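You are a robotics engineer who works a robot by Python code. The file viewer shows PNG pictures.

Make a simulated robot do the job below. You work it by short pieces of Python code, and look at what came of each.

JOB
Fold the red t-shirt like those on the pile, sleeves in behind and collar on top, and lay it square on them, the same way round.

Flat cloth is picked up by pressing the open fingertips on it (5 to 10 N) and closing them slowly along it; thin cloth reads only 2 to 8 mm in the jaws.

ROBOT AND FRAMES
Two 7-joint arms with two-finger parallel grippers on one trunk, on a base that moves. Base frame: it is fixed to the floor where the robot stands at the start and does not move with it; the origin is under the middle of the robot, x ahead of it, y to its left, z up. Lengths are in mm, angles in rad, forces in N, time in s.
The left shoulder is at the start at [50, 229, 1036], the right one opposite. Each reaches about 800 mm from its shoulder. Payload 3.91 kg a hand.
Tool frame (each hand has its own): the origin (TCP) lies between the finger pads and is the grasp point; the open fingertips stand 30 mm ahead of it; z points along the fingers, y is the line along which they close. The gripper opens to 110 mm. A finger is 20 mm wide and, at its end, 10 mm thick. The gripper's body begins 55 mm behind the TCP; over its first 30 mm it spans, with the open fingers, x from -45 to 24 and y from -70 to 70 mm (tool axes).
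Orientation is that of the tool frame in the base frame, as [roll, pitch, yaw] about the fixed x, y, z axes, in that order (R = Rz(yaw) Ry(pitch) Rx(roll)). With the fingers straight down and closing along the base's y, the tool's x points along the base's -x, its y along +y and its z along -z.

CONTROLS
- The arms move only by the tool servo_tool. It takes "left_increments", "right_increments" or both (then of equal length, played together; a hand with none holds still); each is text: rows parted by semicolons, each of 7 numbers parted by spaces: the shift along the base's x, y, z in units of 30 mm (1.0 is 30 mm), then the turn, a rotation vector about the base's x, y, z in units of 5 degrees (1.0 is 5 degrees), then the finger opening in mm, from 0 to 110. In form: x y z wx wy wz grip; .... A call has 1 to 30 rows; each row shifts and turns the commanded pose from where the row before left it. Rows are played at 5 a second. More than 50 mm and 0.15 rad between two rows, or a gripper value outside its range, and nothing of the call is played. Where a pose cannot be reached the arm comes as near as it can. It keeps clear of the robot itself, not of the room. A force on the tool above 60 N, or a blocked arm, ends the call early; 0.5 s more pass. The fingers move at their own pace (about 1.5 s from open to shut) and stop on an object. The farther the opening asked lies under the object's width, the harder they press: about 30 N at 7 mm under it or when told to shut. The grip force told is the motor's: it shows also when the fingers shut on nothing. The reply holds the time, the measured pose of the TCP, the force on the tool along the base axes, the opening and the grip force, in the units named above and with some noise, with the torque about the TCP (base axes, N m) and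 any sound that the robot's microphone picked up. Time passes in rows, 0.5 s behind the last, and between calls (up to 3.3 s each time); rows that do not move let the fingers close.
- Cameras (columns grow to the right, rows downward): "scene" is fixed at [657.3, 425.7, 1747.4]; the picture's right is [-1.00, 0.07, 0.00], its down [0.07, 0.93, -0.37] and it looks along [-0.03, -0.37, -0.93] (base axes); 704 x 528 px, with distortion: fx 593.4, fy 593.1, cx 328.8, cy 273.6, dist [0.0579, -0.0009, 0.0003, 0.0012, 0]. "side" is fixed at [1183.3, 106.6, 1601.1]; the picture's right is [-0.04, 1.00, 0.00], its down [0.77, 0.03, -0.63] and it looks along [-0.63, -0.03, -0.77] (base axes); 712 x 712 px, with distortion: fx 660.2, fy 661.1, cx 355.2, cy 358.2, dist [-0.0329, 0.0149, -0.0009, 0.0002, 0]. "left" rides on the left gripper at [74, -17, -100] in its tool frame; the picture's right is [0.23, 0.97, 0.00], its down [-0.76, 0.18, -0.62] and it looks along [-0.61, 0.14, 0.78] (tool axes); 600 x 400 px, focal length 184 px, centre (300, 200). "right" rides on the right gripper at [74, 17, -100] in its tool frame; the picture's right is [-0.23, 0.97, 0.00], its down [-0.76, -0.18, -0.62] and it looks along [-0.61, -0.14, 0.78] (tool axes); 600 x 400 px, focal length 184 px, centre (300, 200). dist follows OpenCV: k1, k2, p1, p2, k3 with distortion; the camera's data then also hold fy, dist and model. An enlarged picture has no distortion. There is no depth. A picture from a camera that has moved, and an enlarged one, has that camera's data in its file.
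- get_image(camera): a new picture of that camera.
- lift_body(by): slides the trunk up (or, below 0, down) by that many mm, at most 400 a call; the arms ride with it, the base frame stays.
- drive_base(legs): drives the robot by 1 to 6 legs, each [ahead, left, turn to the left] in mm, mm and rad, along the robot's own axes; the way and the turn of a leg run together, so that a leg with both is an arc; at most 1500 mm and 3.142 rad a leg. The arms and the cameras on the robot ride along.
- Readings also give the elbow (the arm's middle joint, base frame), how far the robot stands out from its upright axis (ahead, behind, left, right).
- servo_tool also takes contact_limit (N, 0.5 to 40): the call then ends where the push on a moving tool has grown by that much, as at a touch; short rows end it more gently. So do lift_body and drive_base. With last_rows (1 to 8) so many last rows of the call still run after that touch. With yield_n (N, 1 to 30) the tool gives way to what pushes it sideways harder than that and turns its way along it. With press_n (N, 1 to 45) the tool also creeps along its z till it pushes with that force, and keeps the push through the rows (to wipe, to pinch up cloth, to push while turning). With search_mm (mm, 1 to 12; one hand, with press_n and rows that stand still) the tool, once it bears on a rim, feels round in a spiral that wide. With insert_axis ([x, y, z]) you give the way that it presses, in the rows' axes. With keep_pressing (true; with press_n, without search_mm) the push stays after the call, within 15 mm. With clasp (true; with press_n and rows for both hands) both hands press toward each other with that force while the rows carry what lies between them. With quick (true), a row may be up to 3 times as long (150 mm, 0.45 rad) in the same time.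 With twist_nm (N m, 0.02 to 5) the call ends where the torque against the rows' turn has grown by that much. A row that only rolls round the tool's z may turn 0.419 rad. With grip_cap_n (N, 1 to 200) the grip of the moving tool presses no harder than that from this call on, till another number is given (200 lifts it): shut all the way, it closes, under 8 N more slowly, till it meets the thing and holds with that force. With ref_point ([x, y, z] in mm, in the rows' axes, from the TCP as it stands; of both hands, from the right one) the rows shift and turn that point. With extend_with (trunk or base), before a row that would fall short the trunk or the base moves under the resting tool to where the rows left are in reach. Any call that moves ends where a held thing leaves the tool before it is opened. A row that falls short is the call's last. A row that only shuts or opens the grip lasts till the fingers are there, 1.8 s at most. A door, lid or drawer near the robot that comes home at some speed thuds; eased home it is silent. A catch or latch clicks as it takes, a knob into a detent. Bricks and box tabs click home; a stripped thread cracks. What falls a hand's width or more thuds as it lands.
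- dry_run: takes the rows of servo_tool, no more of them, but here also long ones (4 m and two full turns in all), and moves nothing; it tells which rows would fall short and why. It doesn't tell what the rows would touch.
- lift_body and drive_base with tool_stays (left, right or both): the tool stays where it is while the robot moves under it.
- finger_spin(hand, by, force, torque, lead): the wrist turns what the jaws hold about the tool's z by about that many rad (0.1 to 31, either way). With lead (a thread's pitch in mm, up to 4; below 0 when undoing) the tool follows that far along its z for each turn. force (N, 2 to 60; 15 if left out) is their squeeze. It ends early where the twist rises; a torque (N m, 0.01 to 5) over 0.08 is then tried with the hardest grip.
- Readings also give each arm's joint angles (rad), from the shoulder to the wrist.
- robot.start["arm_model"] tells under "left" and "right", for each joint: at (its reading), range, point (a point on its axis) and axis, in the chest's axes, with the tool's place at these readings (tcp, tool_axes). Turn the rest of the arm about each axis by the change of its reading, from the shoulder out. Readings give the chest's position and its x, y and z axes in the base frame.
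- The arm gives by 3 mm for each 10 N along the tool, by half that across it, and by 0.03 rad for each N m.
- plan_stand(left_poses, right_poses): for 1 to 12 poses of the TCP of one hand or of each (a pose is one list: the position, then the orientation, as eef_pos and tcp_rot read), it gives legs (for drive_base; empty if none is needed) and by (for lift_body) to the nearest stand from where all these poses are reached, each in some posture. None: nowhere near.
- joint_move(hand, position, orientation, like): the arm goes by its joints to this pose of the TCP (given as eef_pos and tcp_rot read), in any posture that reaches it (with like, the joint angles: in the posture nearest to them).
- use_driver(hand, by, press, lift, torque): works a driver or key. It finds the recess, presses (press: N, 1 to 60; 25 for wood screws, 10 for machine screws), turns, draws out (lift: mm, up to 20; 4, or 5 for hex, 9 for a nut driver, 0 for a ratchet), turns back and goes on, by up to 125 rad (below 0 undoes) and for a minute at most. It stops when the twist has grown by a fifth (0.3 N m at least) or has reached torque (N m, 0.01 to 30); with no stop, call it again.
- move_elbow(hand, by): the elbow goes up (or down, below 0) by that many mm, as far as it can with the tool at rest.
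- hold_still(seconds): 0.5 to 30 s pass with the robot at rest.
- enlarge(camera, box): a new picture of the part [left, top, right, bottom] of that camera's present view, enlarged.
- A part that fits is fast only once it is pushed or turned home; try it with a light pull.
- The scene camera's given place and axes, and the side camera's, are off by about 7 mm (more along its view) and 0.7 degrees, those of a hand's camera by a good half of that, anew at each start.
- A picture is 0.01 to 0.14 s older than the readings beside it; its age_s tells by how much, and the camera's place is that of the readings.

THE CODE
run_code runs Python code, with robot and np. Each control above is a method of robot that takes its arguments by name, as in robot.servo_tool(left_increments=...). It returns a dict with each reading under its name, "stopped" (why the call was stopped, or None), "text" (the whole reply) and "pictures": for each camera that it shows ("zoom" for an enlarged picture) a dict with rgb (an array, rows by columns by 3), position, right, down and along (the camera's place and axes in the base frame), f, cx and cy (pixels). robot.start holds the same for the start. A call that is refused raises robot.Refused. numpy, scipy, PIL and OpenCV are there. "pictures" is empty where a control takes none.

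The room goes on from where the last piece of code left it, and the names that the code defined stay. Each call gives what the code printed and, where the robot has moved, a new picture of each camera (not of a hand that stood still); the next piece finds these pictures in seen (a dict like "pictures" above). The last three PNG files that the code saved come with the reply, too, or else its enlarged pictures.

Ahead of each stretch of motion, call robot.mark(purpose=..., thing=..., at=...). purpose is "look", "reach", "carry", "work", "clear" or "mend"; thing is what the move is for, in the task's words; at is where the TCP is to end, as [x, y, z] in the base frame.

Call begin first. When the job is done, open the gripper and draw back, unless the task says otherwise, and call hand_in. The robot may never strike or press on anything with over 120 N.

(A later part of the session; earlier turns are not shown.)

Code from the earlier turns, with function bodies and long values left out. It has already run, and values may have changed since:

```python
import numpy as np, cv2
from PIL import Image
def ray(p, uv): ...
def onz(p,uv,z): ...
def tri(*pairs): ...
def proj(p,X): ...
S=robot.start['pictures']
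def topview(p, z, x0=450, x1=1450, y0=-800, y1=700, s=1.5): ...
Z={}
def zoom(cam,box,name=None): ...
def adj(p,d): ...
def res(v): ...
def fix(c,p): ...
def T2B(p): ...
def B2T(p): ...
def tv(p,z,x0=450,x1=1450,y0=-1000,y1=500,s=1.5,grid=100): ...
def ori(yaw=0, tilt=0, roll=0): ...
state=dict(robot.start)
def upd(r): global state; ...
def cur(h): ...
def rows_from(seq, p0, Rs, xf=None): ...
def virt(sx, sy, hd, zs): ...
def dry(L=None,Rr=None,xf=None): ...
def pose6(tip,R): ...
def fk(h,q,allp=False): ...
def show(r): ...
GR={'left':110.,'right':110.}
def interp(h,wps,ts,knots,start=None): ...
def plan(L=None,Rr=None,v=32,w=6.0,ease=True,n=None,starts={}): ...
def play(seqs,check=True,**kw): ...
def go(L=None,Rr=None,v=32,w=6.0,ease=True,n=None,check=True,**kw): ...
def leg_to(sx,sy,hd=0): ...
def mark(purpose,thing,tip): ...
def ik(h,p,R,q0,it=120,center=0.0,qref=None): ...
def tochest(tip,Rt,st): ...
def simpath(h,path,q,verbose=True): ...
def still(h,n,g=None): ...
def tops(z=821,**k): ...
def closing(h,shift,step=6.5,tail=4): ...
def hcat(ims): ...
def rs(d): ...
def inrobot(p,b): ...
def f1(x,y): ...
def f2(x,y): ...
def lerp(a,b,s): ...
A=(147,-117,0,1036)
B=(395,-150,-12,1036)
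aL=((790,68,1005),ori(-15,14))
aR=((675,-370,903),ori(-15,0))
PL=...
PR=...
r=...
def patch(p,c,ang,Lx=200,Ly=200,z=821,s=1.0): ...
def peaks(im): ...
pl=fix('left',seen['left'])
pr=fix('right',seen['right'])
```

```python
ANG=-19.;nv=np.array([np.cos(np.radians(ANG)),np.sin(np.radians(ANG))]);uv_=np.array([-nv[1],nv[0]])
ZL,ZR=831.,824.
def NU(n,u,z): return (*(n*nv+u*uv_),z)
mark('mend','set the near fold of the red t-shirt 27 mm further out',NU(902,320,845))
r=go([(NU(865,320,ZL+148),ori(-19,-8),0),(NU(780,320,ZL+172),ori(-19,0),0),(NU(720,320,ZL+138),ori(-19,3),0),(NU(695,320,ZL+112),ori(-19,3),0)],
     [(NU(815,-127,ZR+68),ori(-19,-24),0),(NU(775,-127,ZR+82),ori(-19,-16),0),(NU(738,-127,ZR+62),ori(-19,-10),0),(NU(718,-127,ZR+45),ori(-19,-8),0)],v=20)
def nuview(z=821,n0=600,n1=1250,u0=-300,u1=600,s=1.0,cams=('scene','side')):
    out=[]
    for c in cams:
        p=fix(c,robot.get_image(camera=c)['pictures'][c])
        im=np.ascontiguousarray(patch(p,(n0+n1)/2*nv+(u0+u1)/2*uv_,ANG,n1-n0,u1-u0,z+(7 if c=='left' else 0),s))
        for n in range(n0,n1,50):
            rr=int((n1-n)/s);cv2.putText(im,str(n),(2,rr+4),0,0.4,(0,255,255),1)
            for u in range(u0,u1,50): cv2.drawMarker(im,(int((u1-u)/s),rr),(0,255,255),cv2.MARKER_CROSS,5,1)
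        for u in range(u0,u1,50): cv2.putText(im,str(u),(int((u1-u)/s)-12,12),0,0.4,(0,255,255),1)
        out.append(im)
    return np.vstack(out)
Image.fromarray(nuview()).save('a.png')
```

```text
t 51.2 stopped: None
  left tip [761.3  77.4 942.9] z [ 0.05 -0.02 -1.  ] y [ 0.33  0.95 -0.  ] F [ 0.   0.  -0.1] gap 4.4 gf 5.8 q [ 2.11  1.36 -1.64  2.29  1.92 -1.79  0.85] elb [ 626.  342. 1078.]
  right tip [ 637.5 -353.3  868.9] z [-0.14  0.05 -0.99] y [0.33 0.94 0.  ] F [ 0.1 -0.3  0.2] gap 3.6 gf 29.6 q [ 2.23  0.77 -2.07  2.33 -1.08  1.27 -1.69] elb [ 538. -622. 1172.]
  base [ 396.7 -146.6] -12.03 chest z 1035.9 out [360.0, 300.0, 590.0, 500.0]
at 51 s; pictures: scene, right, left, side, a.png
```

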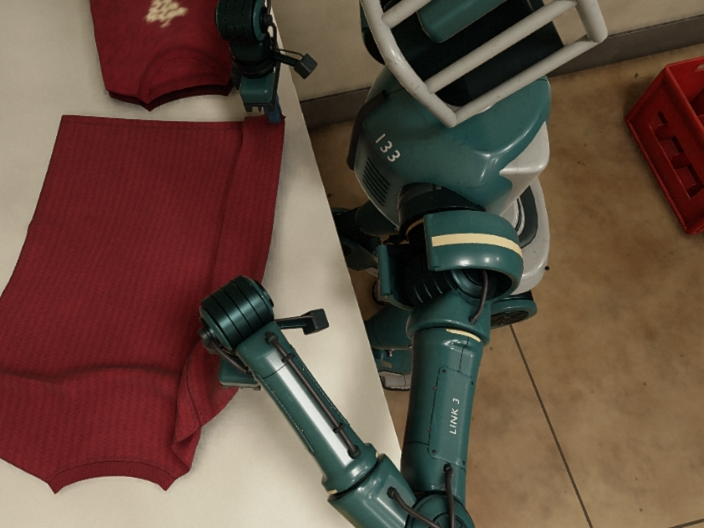

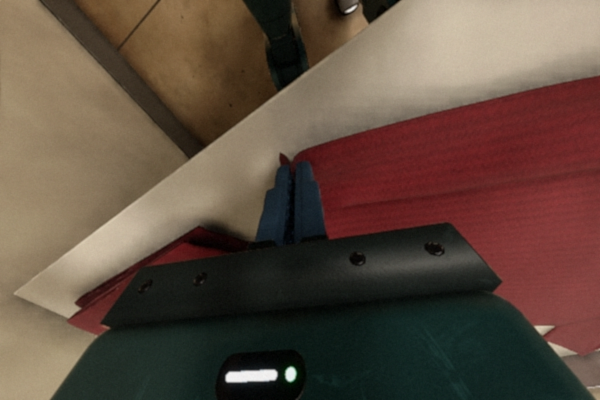

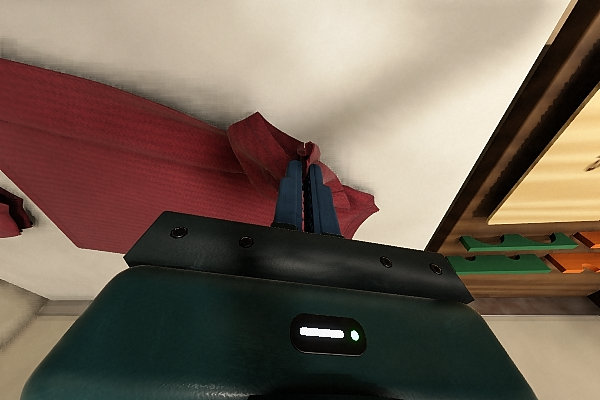

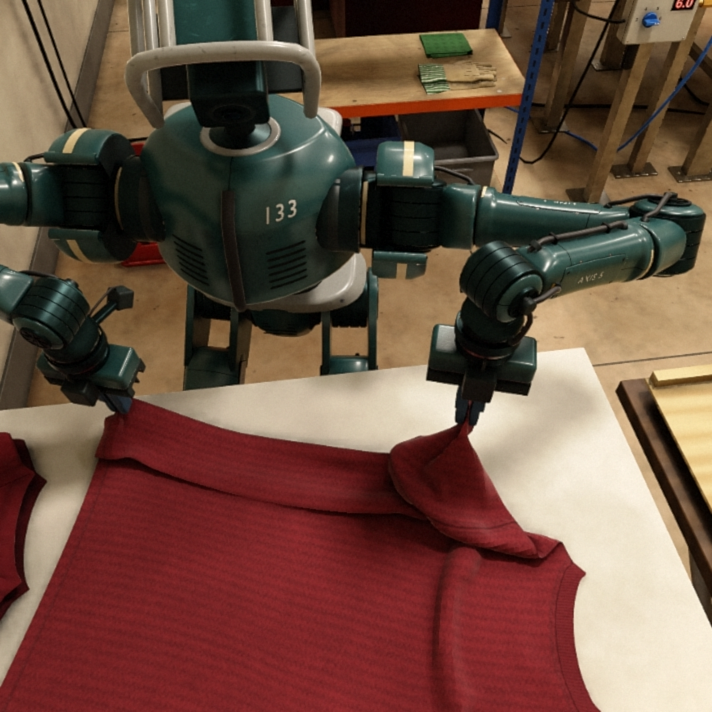

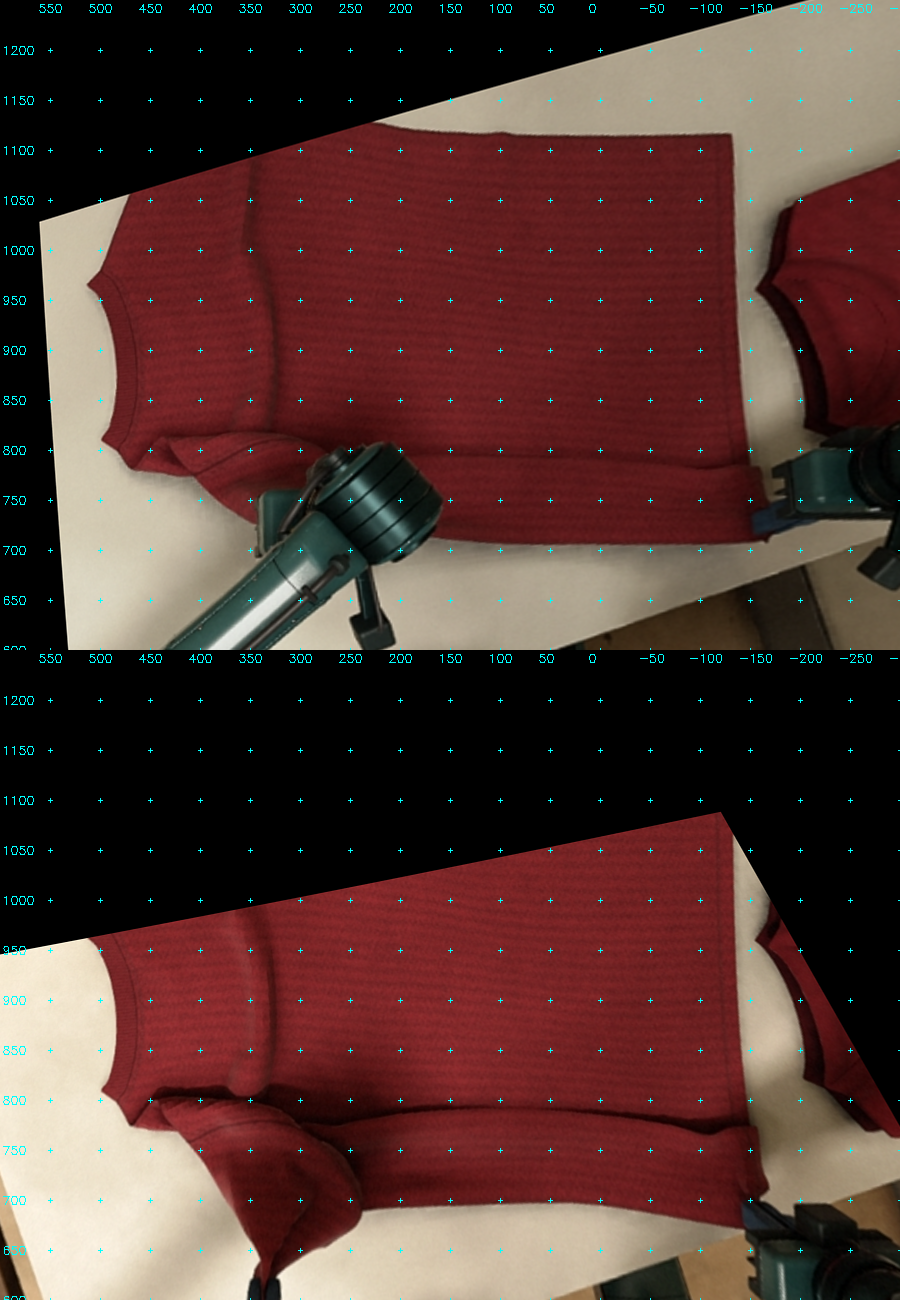

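```python
r=go([(NU(640,320,ZL+128),ori(-19,-8),0),(NU(600,320,ZL+120),ori(-19,-16),0)],
     [(NU(690,-127,ZR+48),ori(-19,-14),0),(NU(670,-127,ZR+42),ori(-19,-19),0)],v=16)
Image.fromarray(nuview()).save('a.png')
```

```text
t 53.5 stopped: None
  left tip [671.5 107.3 951.3] z [-0.26  0.09 -0.96] y [0.32 0.95 0.  ] F [ 0.2 -0.1 -0.6] gap 4.4 gf 6.4 q [ 2.23  1.41 -1.73  2.36  2.24 -2.01  0.96] elb [ 610.  350. 1076.]
  right tip [ 592.9 -338.8  866. ] z [-0.3   0.1  -0.95] y [ 0.33  0.95 -0.  ] F [0.3 0.3 0. ] gap 3.6 gf 30.3 q [ 2.18  0.78 -2.06  2.36 -0.94  1.28 -1.7 ] elb [ 542. -624. 1163.]
  base [ 396.7 -146.6] -12.03 chest z 1036.1 out [360.0, 300.0, 600.0, 510.0]
at 54 s; pictures: scene, right, left, side, a.png
```

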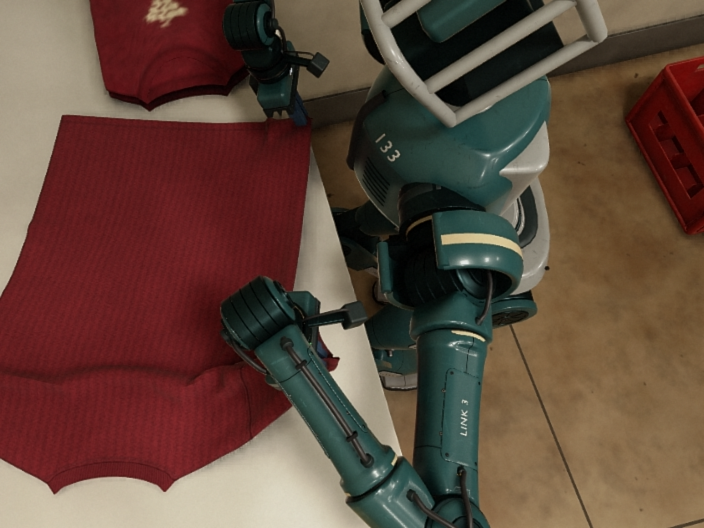

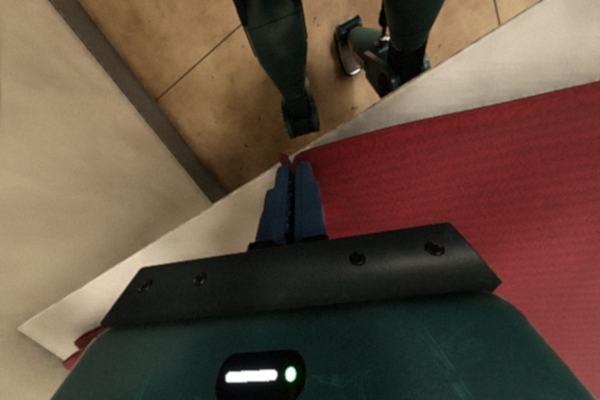

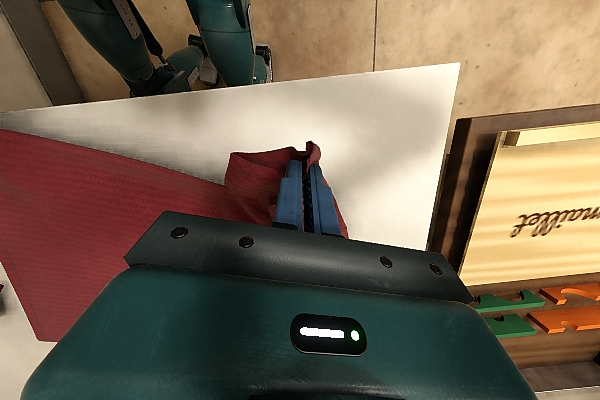

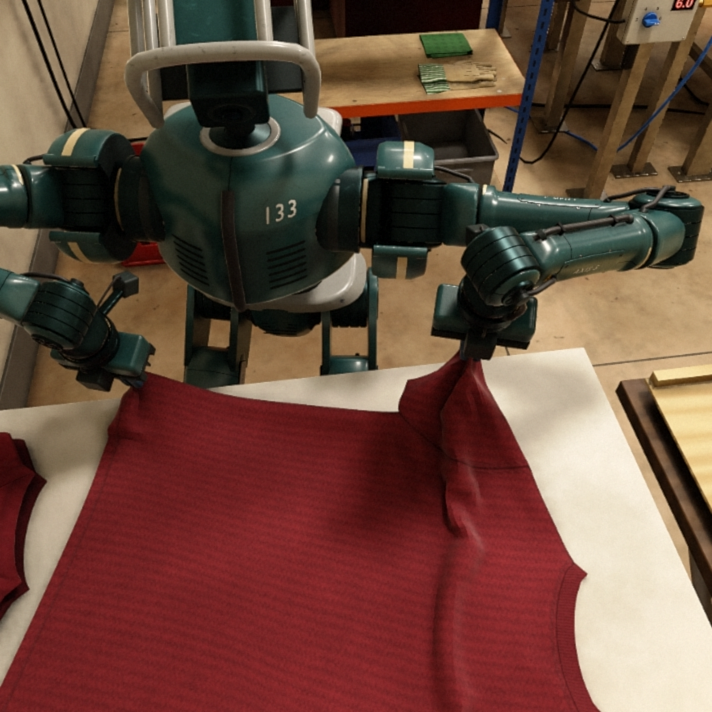

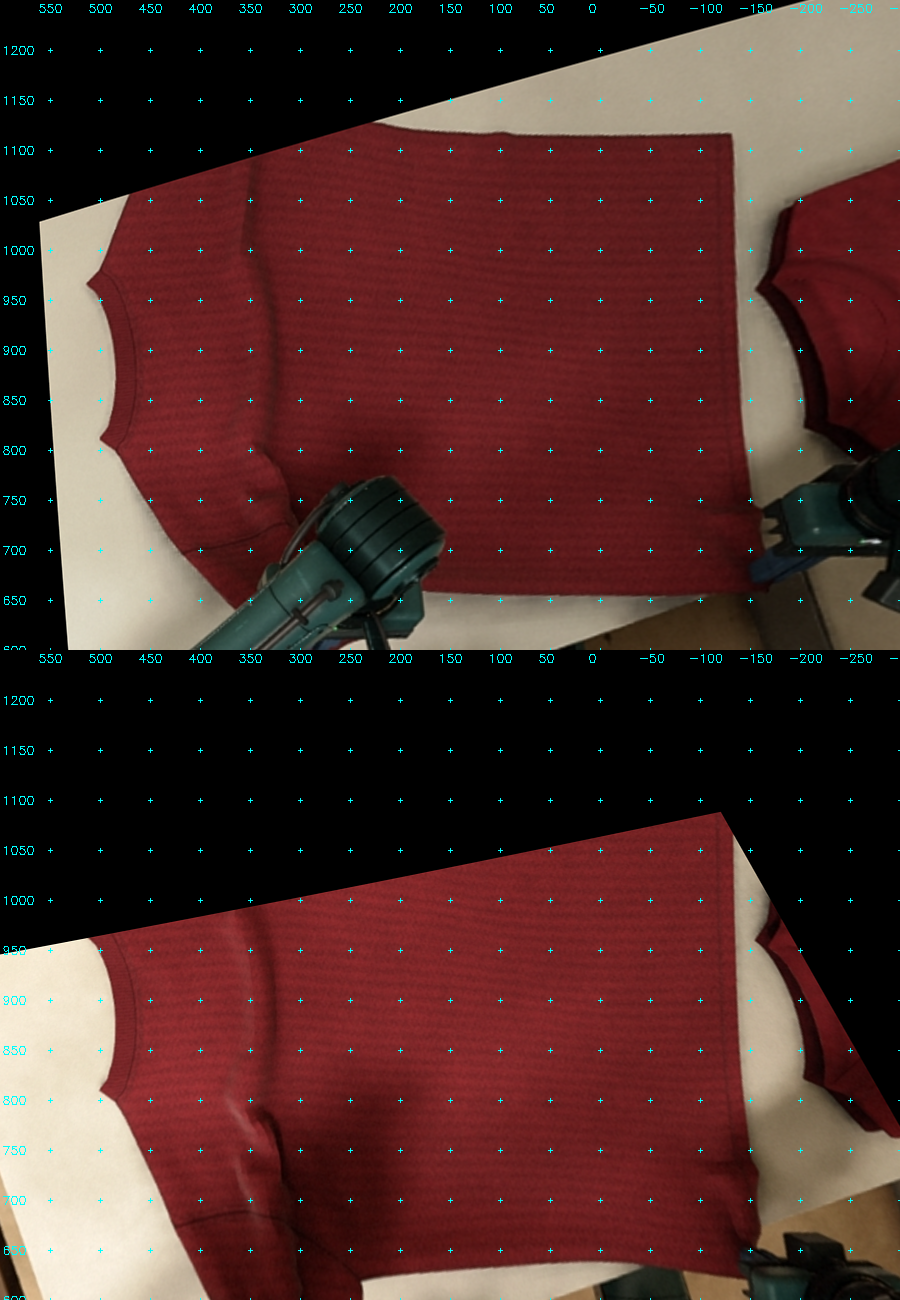

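```python
mark('work','fold the near side and sleeve of the red t-shirt in',NU(920,308,845))
r=go([(NU(690,312,ZL+140),ori(-19,-8),0),(NU(790,308,ZL+128),ori(-19,-10),0),(NU(865,308,ZL+78),ori(-19,-18),0),(NU(902,308,ZL+36),ori(-19,-24),0)],
     [(NU(715,-123,ZR+56),ori(-19,-17),0),(NU(765,-121,ZR+54),ori(-19,-20),0),(NU(802,-121,ZR+36),ori(-19,-28),0),(NU(820,-121,ZR+22),ori(-19,-34),0)],v=20)
Image.fromarray(nuview()).save('a.png')
```

```text
t 58.5 stopped: None
  left tip [953.9  -2.7 866.8] z [-0.38  0.13 -0.91] y [ 0.33  0.94 -0.  ] F [-0.4 -0.3 -0.3] gap 4.4 gf 6.2 q [ 1.76  0.5  -1.85  0.98  1.95 -1.91  0.34] elb [ 790.  137. 1081.]
  right tip [ 735.6 -381.6  845.9] z [-0.53  0.18 -0.83] y [0.32 0.95 0.  ] F [-0.3  0.1  0.8] gap 3.2 gf 30.4 q [ 1.9   0.57 -2.07  1.57 -0.79  1.61 -2.21] elb [ 615. -586. 1113.]
  base [ 396.7 -146.6] -12.03 chest z 1034.6 out [660.0, 300.0, 430.0, 460.0]
at 59 s; pictures: scene, right, left, side, a.png
```

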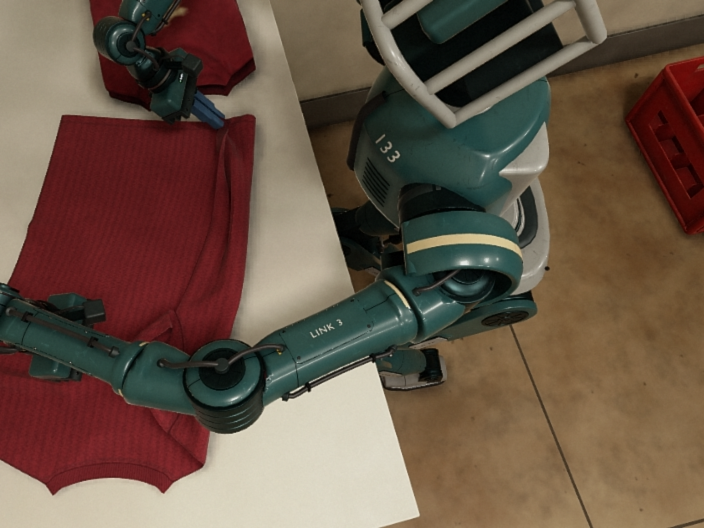

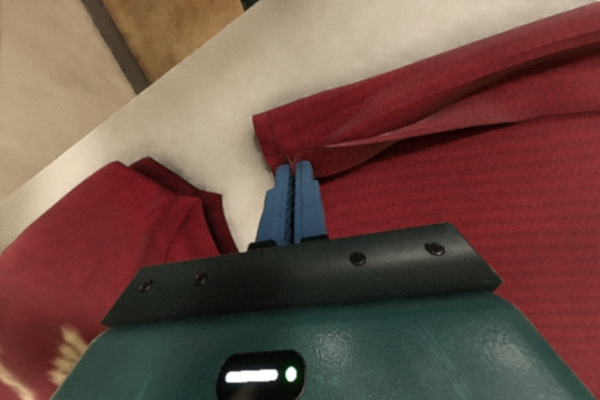

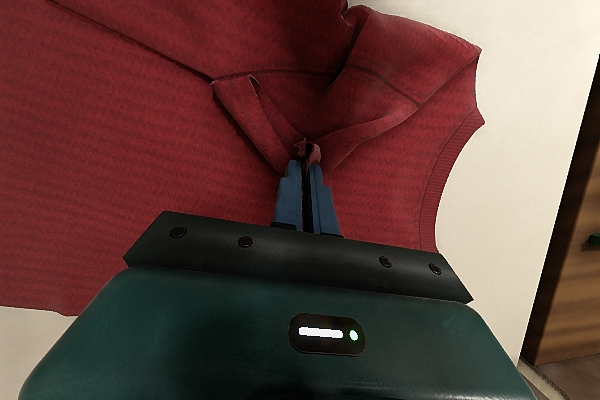

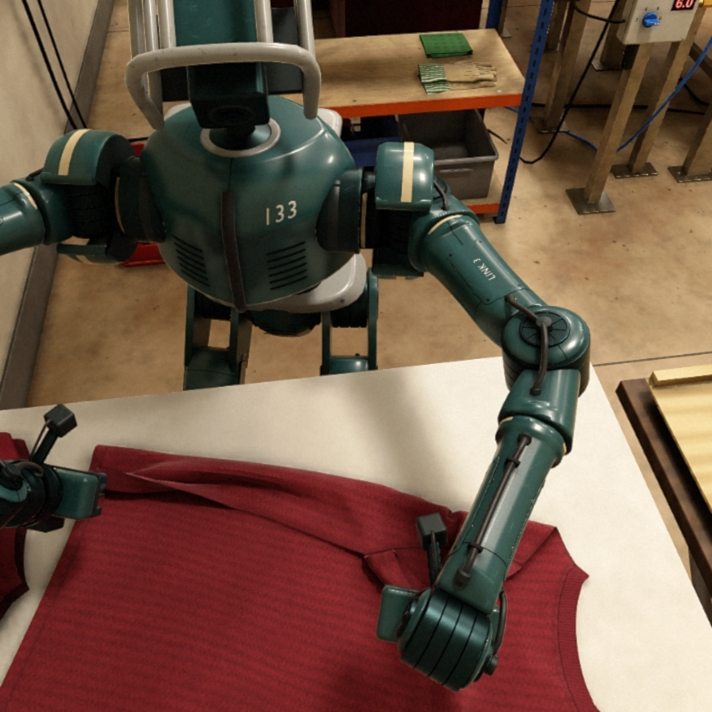

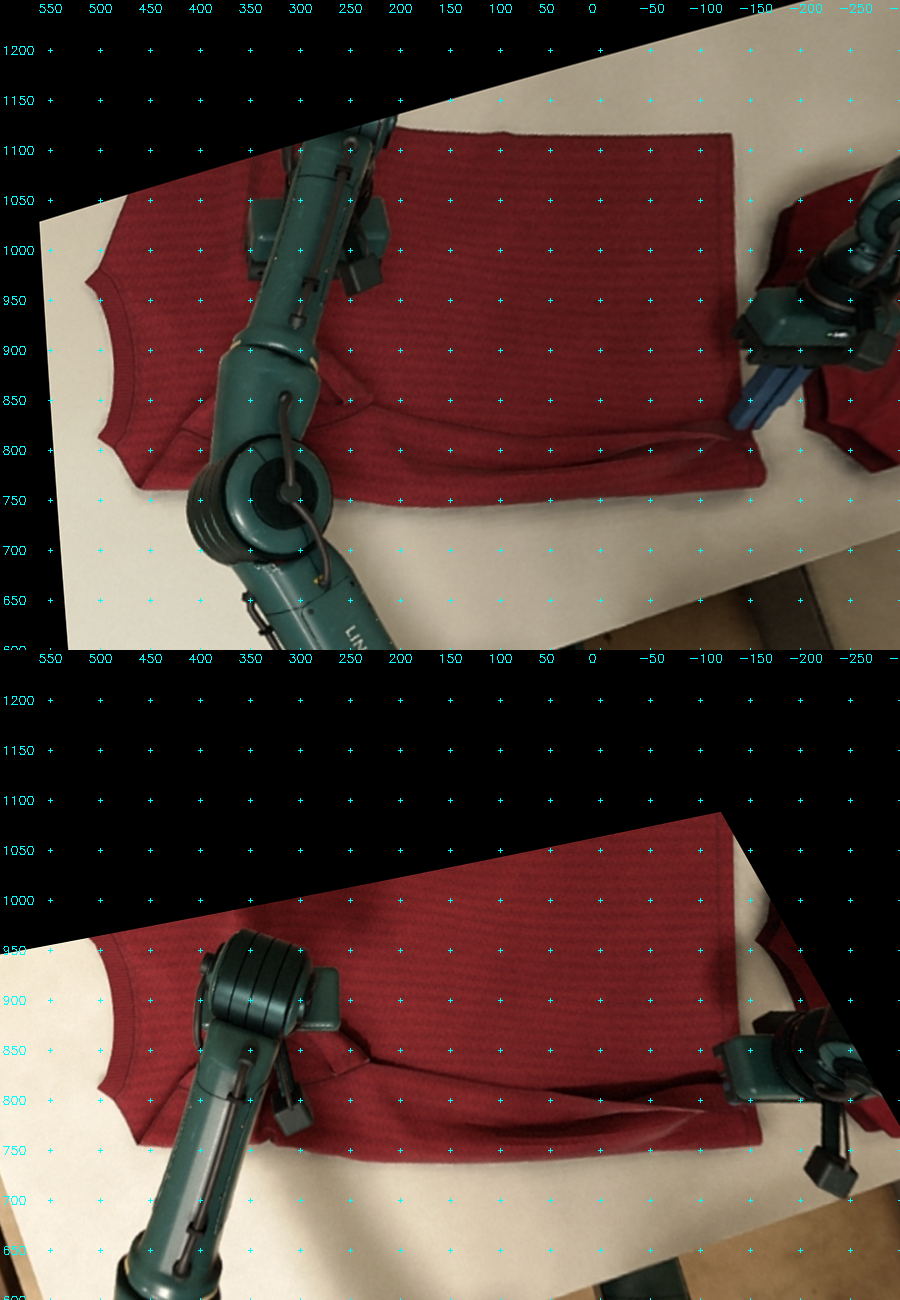

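```python
r=go([(NU(916,312,ZL+14),ori(-19,-28),0)],[(NU(829,-127,ZR+11),ori(-19,-36),0)],v=10)
mark('clear','near flap of the red t-shirt',NU(960,312,ZL+70))
sq={h:still(h,1,16)+still(h,2,32) for h in ('left','right')}
GR['left']=GR['right']=32.
pl_=plan([(NU(945,312,ZL+45),ori(-19,-24),32),(NU(1000,305,ZL+120),ori(-19,0),36),(NU(1060,300,ZL+150),ori(-19,22),40)],
         [(NU(858,-127,ZR+42),ori(-19,-30),32),(NU(920,-118,ZR+100),ori(-19,-3),36),(NU(1000,-100,ZR+110),ori(-19,20),40)],v=28)
r=play({h:sq[h]+pl_[h] for h in sq})
Image.fromarray(nuview(n1=1400,cams=('scene','left'))).save('a.png')
```

```text
t 60.2 stopped: None
  left tip [966.9  -2.8 845.4] z [-0.44  0.15 -0.89] y [ 0.33  0.95 -0.  ] F [-0.3 -0.5  0.8] gap 4.4 gf 6.3 q [ 1.68  0.4  -1.86  0.76  1.93 -1.95  0.23] elb [ 798.  103. 1062.]
  right tip [ 742.6 -389.4  835.9] z [-0.56  0.19 -0.81] y [0.33 0.94 0.  ] F [-0.3  0.2  1.3] gap 3.6 gf 29.9 q [ 1.86  0.56 -2.08  1.5  -0.78  1.64 -2.25] elb [ 621. -584. 1103.]
  base [ 396.7 -146.6] -12.03 chest z 1034.6 out [690.0, 300.0, 400.0, 460.0]
t 68.7 stopped: None
  left tip [1100.3  -61.8  980.2] z [ 0.35 -0.12 -0.93] y [0.32 0.95 0.  ] F [-0.2 -0.1 -0.1] gap 38.4 gf 0.1 q [ 1.94  0.48 -1.8   0.94  1.74 -1.36  0.34] elb [ 778.  132. 1134.]
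  right tip [ 913.5 -420.9  933.5] z [ 0.32 -0.11 -0.94] y [ 0.32  0.95 -0.  ] F [-0.3  0.3  0.2] gap 38.4 gf 0.0 q [ 2.15  0.51 -2.08  1.56 -1.37  1.23 -2.07] elb [ 598. -566. 1180.]
  base [ 396.7 -146.6] -12.03 chest z 1035.4 out [690.0, 300.0, 420.0, 440.0]
at 69 s; pictures: scene, right, left, side, a.png
```

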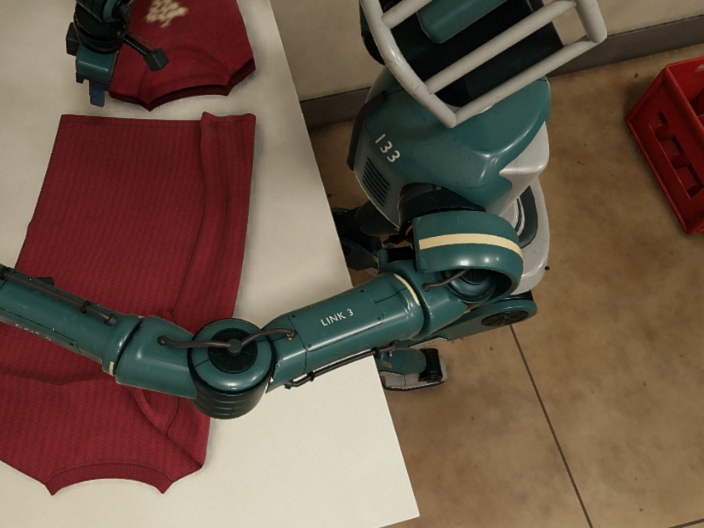

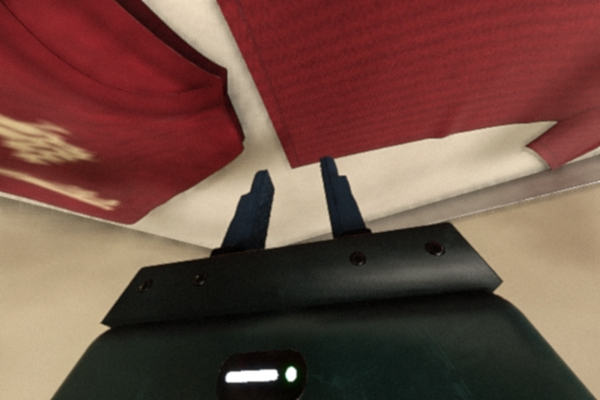

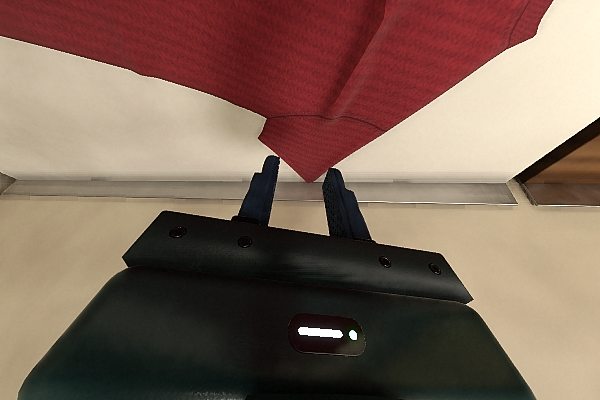

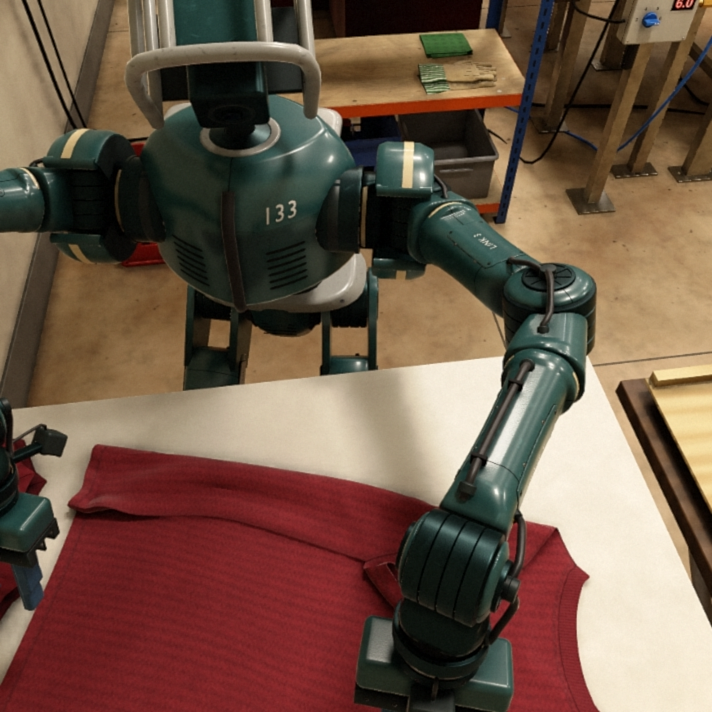

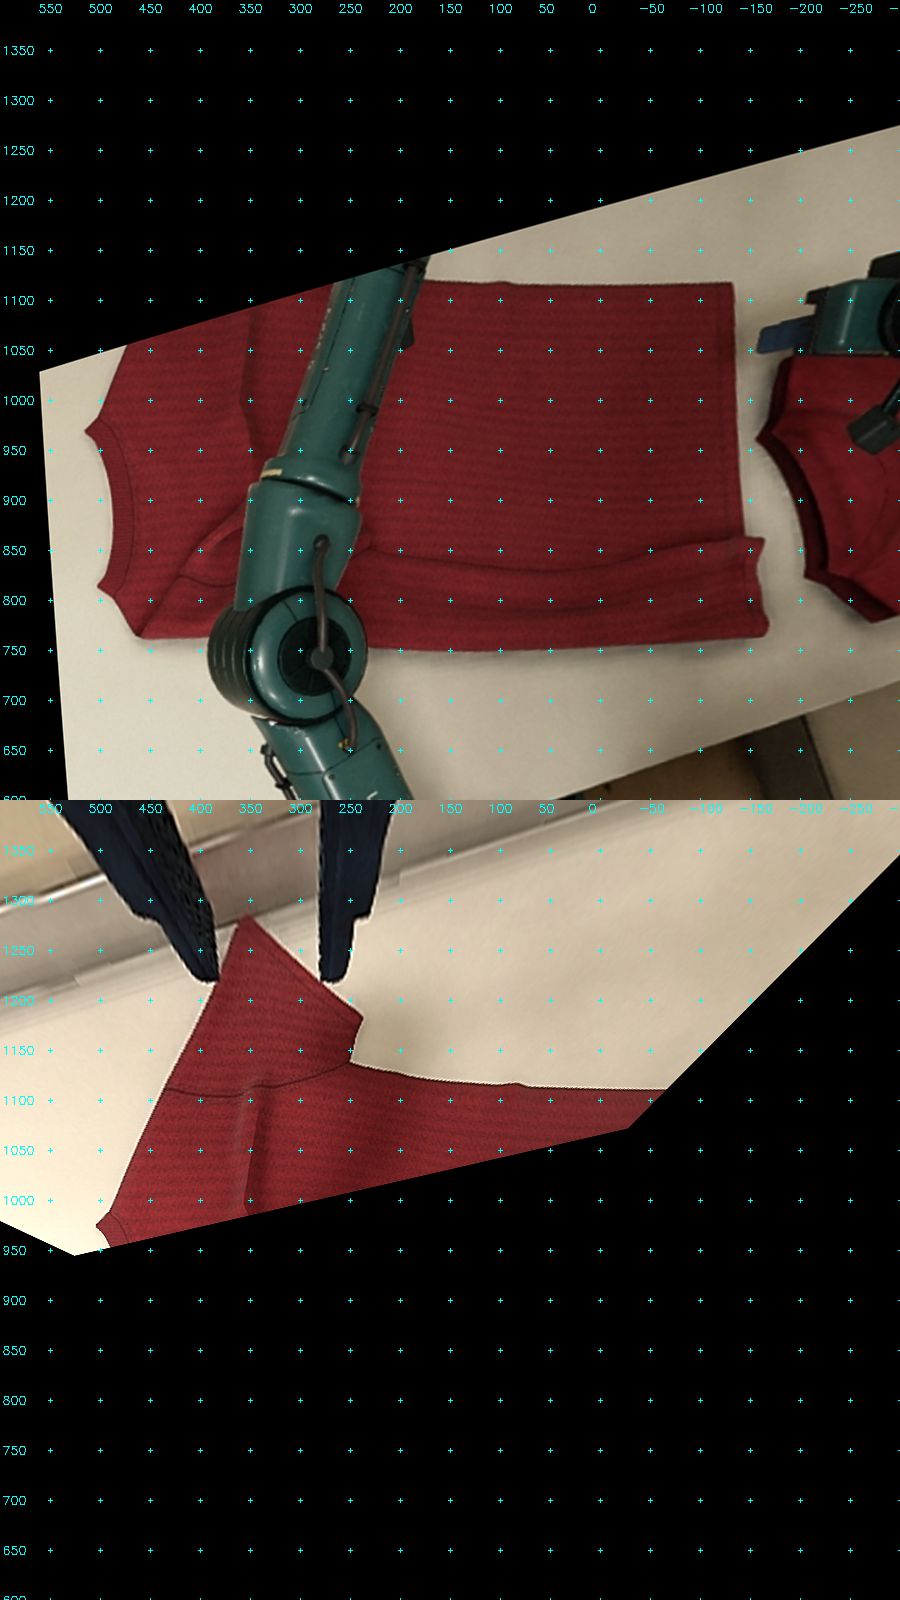

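```python
V2=dict(seen)
Z['l5']=zoom('left',[260,135,360,215],'a.png')
Z['r5']=zoom('right',[0,0,300,240],'b.png')
pr=fix('right',seen['right'])
Image.fromarray(np.hstack([tv(pr,850,x0=650,x1=1100,y0=-950,y1=-400,s=0.8,grid=50),tv(pr,822,x0=650,x1=1100,y0=-950,y1=-400,s=0.8,grid=50)])).save('c.png')
```

```text
at 69 s; pictures: a.png, b.png, c.png
```

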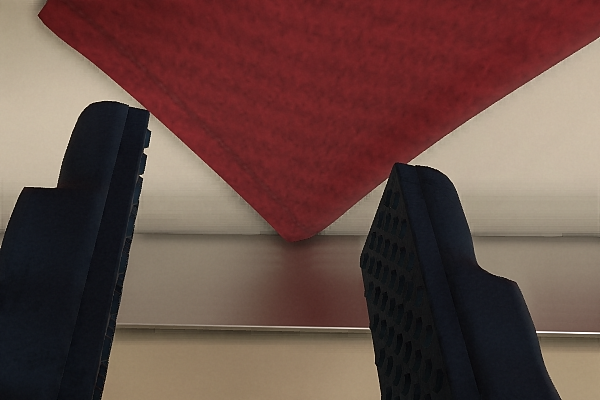

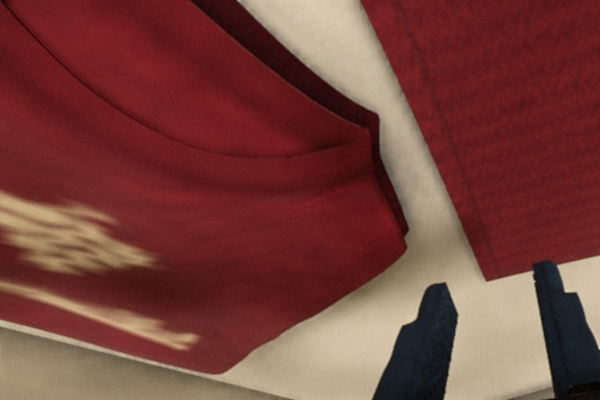

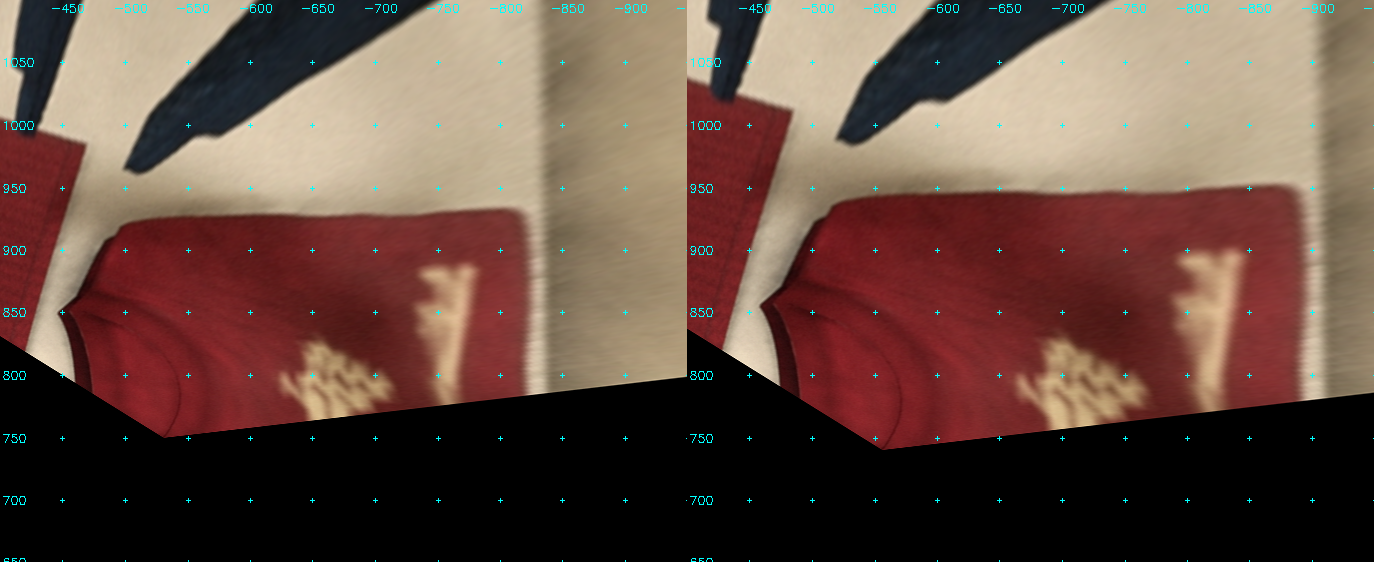

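```python
B2=(432,-215,-30,1036)
PL=[('hov',NU(1225,337,ZL+60),ori(-15,30),B2),('far',NU(1240,338,ZL),ori(-15,30),B2),('lift',NU(1250,340,ZL+100),ori(-15,38),B2),('apex',NU(1040,325,ZL+150),ori(-19,20),B2),('end2',NU(850,320,ZL+20),ori(-19,10),B2)]
PR=[('hov',NU(1095,-95,ZR+60),ori(-19,25),B2),('far',NU(1099,-95,ZR),ori(-19,25),B2),('apex',NU(1020,-85,ZR+55),ori(-19,28),B2),('end2',NU(940,-85,ZR+12),ori(-19,34),B2)]
for h,PP in (('left',PL),('right',PR)):
    print(h);simpath(h,PP,np.array(state[h+'_joint angles']))
mark('reach','far sleeve and far hem corner of the red t-shirt',NU(1240,338,ZL))
r=show(robot.drive_base(legs=[leg_to(*B2[:3])],tool_stays='both'))
if not r['stopped']:
    r=go([(NU(1190,330,ZL+100),ori(-16,28),40),(NU(1225,337,ZL+45),ori(-15,30),40)],[(NU(1070,-96,ZR+75),ori(-19,23),40),(NU(1092,-95,ZR+40),ori(-19,25),40)],v=30)
Image.fromarray(nuview(n0=1000,n1=1350,cams=('left','right'))).save('a.png')
```

```text
left
  hov      [ 1.75  0.91 -1.76  0.84  1.58 -1.09  0.2 ] err 0 0.00 elb [ 882.   58. 1069.]
  far      [ 1.56  0.84 -1.61  0.7   1.53 -1.01  0.14] err 0 0.00 elb [ 890.   37. 1032.]
  lift     [ 1.68  0.9  -1.52  0.81  1.41 -1.07  0.19] err 0 0.00 elb [ 884.   56. 1061.]
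  apex     [ 1.94  1.35 -1.53  1.59  1.52 -1.65  0.42] err 0 0.00 elb [ 810.  175. 1069.]
  end2     [ 1.59  1.9  -1.47  2.27  1.55 -1.52  0.56] err 0 0.00 elb [ 670.  259. 1036.]
right
  hov      [ 1.81 -0.1  -1.83  0.97 -1.56  1.2  -2.23] err 0 0.00 elb [ 645. -544. 1103.]
  far      [ 1.63 -0.1  -1.74  0.96 -1.77  1.19 -2.21] err 0 0.00 elb [ 651. -548. 1051.]
  apex     [ 1.78  0.06 -1.71  1.45 -1.81  1.3  -1.88] err 0 0.00 elb [ 625. -589. 1098.]
  end2     [ 1.77  0.12 -1.81  1.87 -2.05  1.32 -1.47] err 0 0.00 elb [ 615. -607. 1094.]
t 73.3 stopped: stopped in leg 1: the robot was blocked (the scanner: something stands in the base's way); the commanded pose is now the measured one
  left tip [1100.9  -64.8  980.9] z [ 0.35 -0.12 -0.93] y [ 0.33  0.94 -0.  ] F [-0.2 -0.1 -0.1] gap 38.4 gf 0.0 q [ 2.09  1.02 -1.85  1.42  1.64 -1.44  0.47] elb [ 809.  161. 1120.]
  right tip [ 912.5 -422.8  933.3] z [ 0.32 -0.12 -0.94] y [ 0.33  0.94 -0.  ] F [0.2 0.3 0.7] gap 38.4 gf 0.0 q [ 2.1   0.19 -1.97  1.45 -1.33  1.22 -2.04] elb [ 599. -570. 1185.]
  base [ 422.  -191.5] -24.35 chest z 1036.0 out [580.0, 300.0, 550.0, 340.0]
clock: 73.3
left_eef_pos: [1083.3, 138.3, 1008.7]
left_tcp_rot: [3.142, 0.381, 2.99]
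left_force: [-0.2, -0.1, -0.1]
left_wrist_torque: [-0.01, -0.04, 0.01]
left_finger_gap: 38.4
left_finger_force: 0.0
left_joint angles: [2.086, 1.016, -1.848, 1.419, 1.635, -1.436, 0.473]
left_elbow: [766.0, 306.0, 1119.9]
right_eef_pos: [964.0, -248.0, 961.5]
right_tcp_rot: [-3.137, 0.351, 2.986]
right_force: [0.1, 0.3, 0.7]
right_wrist_torque: [-0.03, 0.02, -0.03]
right_finger_gap: 38.4
right_finger_force: 0.0
right_joint angles: [2.101, 0.19, -1.969, 1.452, -1.33, 1.216, -2.039]
right_elbow: [693.1, -451.0, 1185.0]
trunk travel left (down, up): [-256.0, 247.0]
robot x, y, heading: [449.8, -111.5, -0.242]
stands out: [580.0, 300.0, 550.0, 340.0]
chest position: [447.4, -112.9, 1036.0]
chest axes: [[0.9712, -0.2383, 0.0], [0.2383, 0.9712, 0.0], [0.0, 0.0, 1.0]]
stops so far: 1
stopped in leg 1: the robot was blocked (the scanner: something stands in the base's way); the commanded pose is now the measured one
at 73 s; pictures: scene, side, a.png
```

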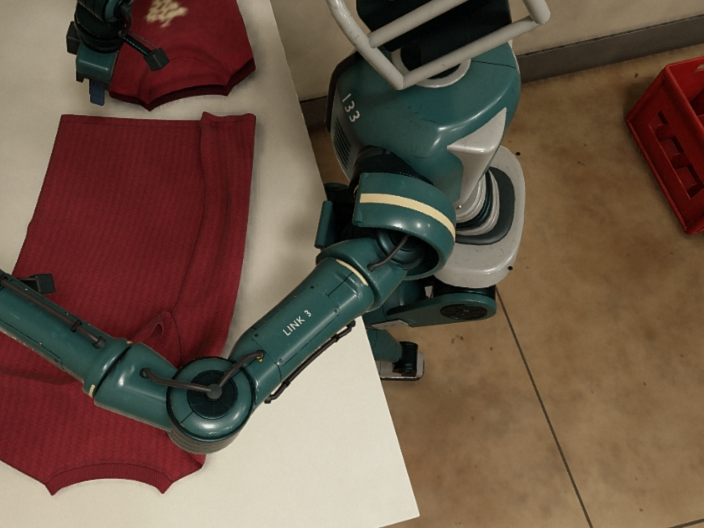

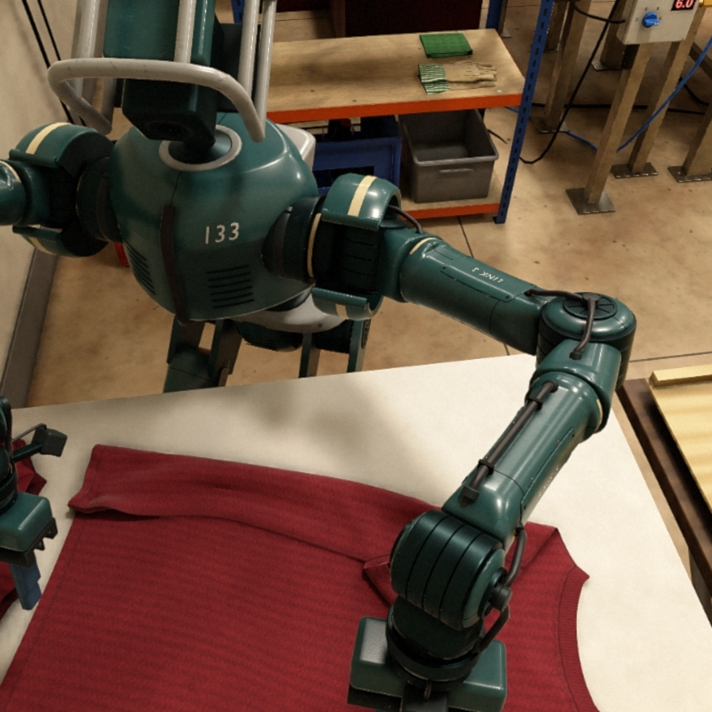

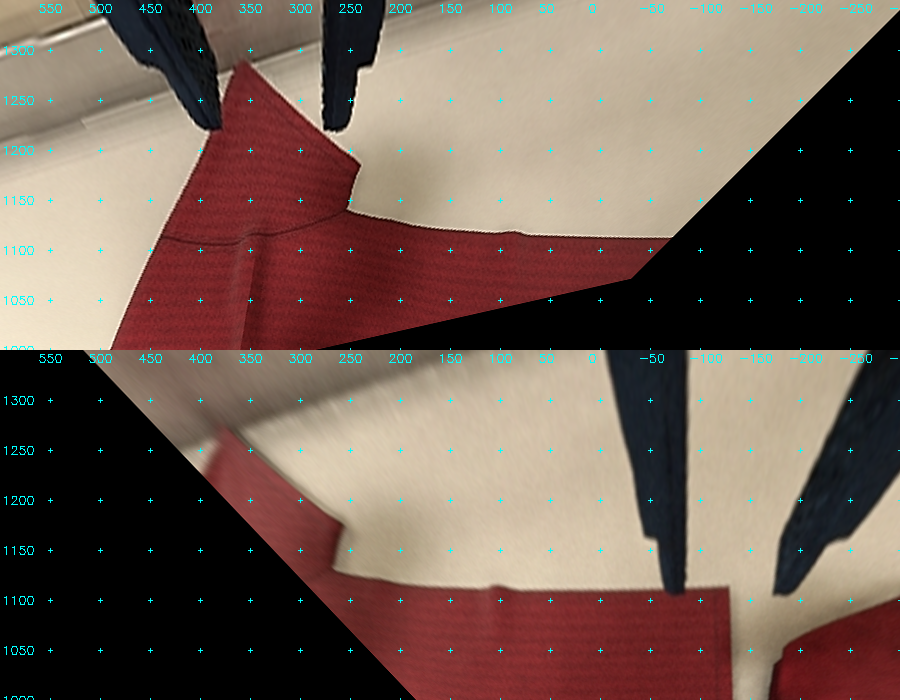

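```python
r=go([(NU(1190,332,ZL+100),ori(-15,32),40),(NU(1222,340,ZL+45),ori(-13,36),40),(NU(1231,341,ZL+11),ori(-13,36),40)],
     [(NU(1065,-96,ZR+75),ori(-19,23),40),(NU(1088,-93,ZR+36),ori(-19,25),40),(NU(1094,-93,ZR+9),ori(-19,25),40)],v=26)
if r and not r['stopped']:
    r=play({h:still(h,8) for h in ('left','right')},check=False,press_n=7,keep_pressing=True)
z=zoom('left',[220,110,400,230],'a.png');z=zoom('right',[200,110,380,230],'b.png')
```

```text
t 76.2 stopped: None
  left tip [1275.   -77.7  842.2] z [ 0.57 -0.14 -0.81] y [ 0.23  0.97 -0.  ] F [-0.2  0.   0. ] gap 38.4 gf 0.0 q [ 1.61  0.66 -1.78  0.64  1.61 -0.87  0.22] elb [ 865.   48. 1041.]
  right tip [1004.3 -443.5  833. ] z [ 0.4  -0.13 -0.91] y [0.32 0.95 0.  ] F [ 0.2  0.1 -0.1] gap 38.4 gf 0.0 q [ 1.82  0.02 -2.04  1.06 -1.48  1.03 -2.17] elb [ 651. -537. 1103.]
  base [ 422.  -191.5] -24.35 chest z 1035.0 out [740.0, 300.0, 520.0, 300.0]
t 78.0 stopped: None
  left tip [1282.9  -80.   833.9] z [ 0.57 -0.14 -0.81] y [ 0.23  0.97 -0.01] F [-1.8  0.5  5.5] gap 38.4 gf 0.0 q [ 1.57  0.59 -1.74  0.5   1.65 -0.86  0.13] elb [ 868.   27. 1032.]
  right tip [1008.7 -445.6  825.4] z [ 0.4  -0.13 -0.91] y [0.32 0.95 0.  ] F [-1.   0.3  5.7] gap 38.4 gf 0.0 q [ 1.8   0.01 -2.05  1.03 -1.48  1.02 -2.19] elb [ 655. -534. 1095.]
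  base [ 422.  -191.5] -24.35 chest z 1035.3 out [750.0, 300.0, 520.0, 300.0]
at 78 s; pictures: scene, right, left, side, a.png, b.png
```

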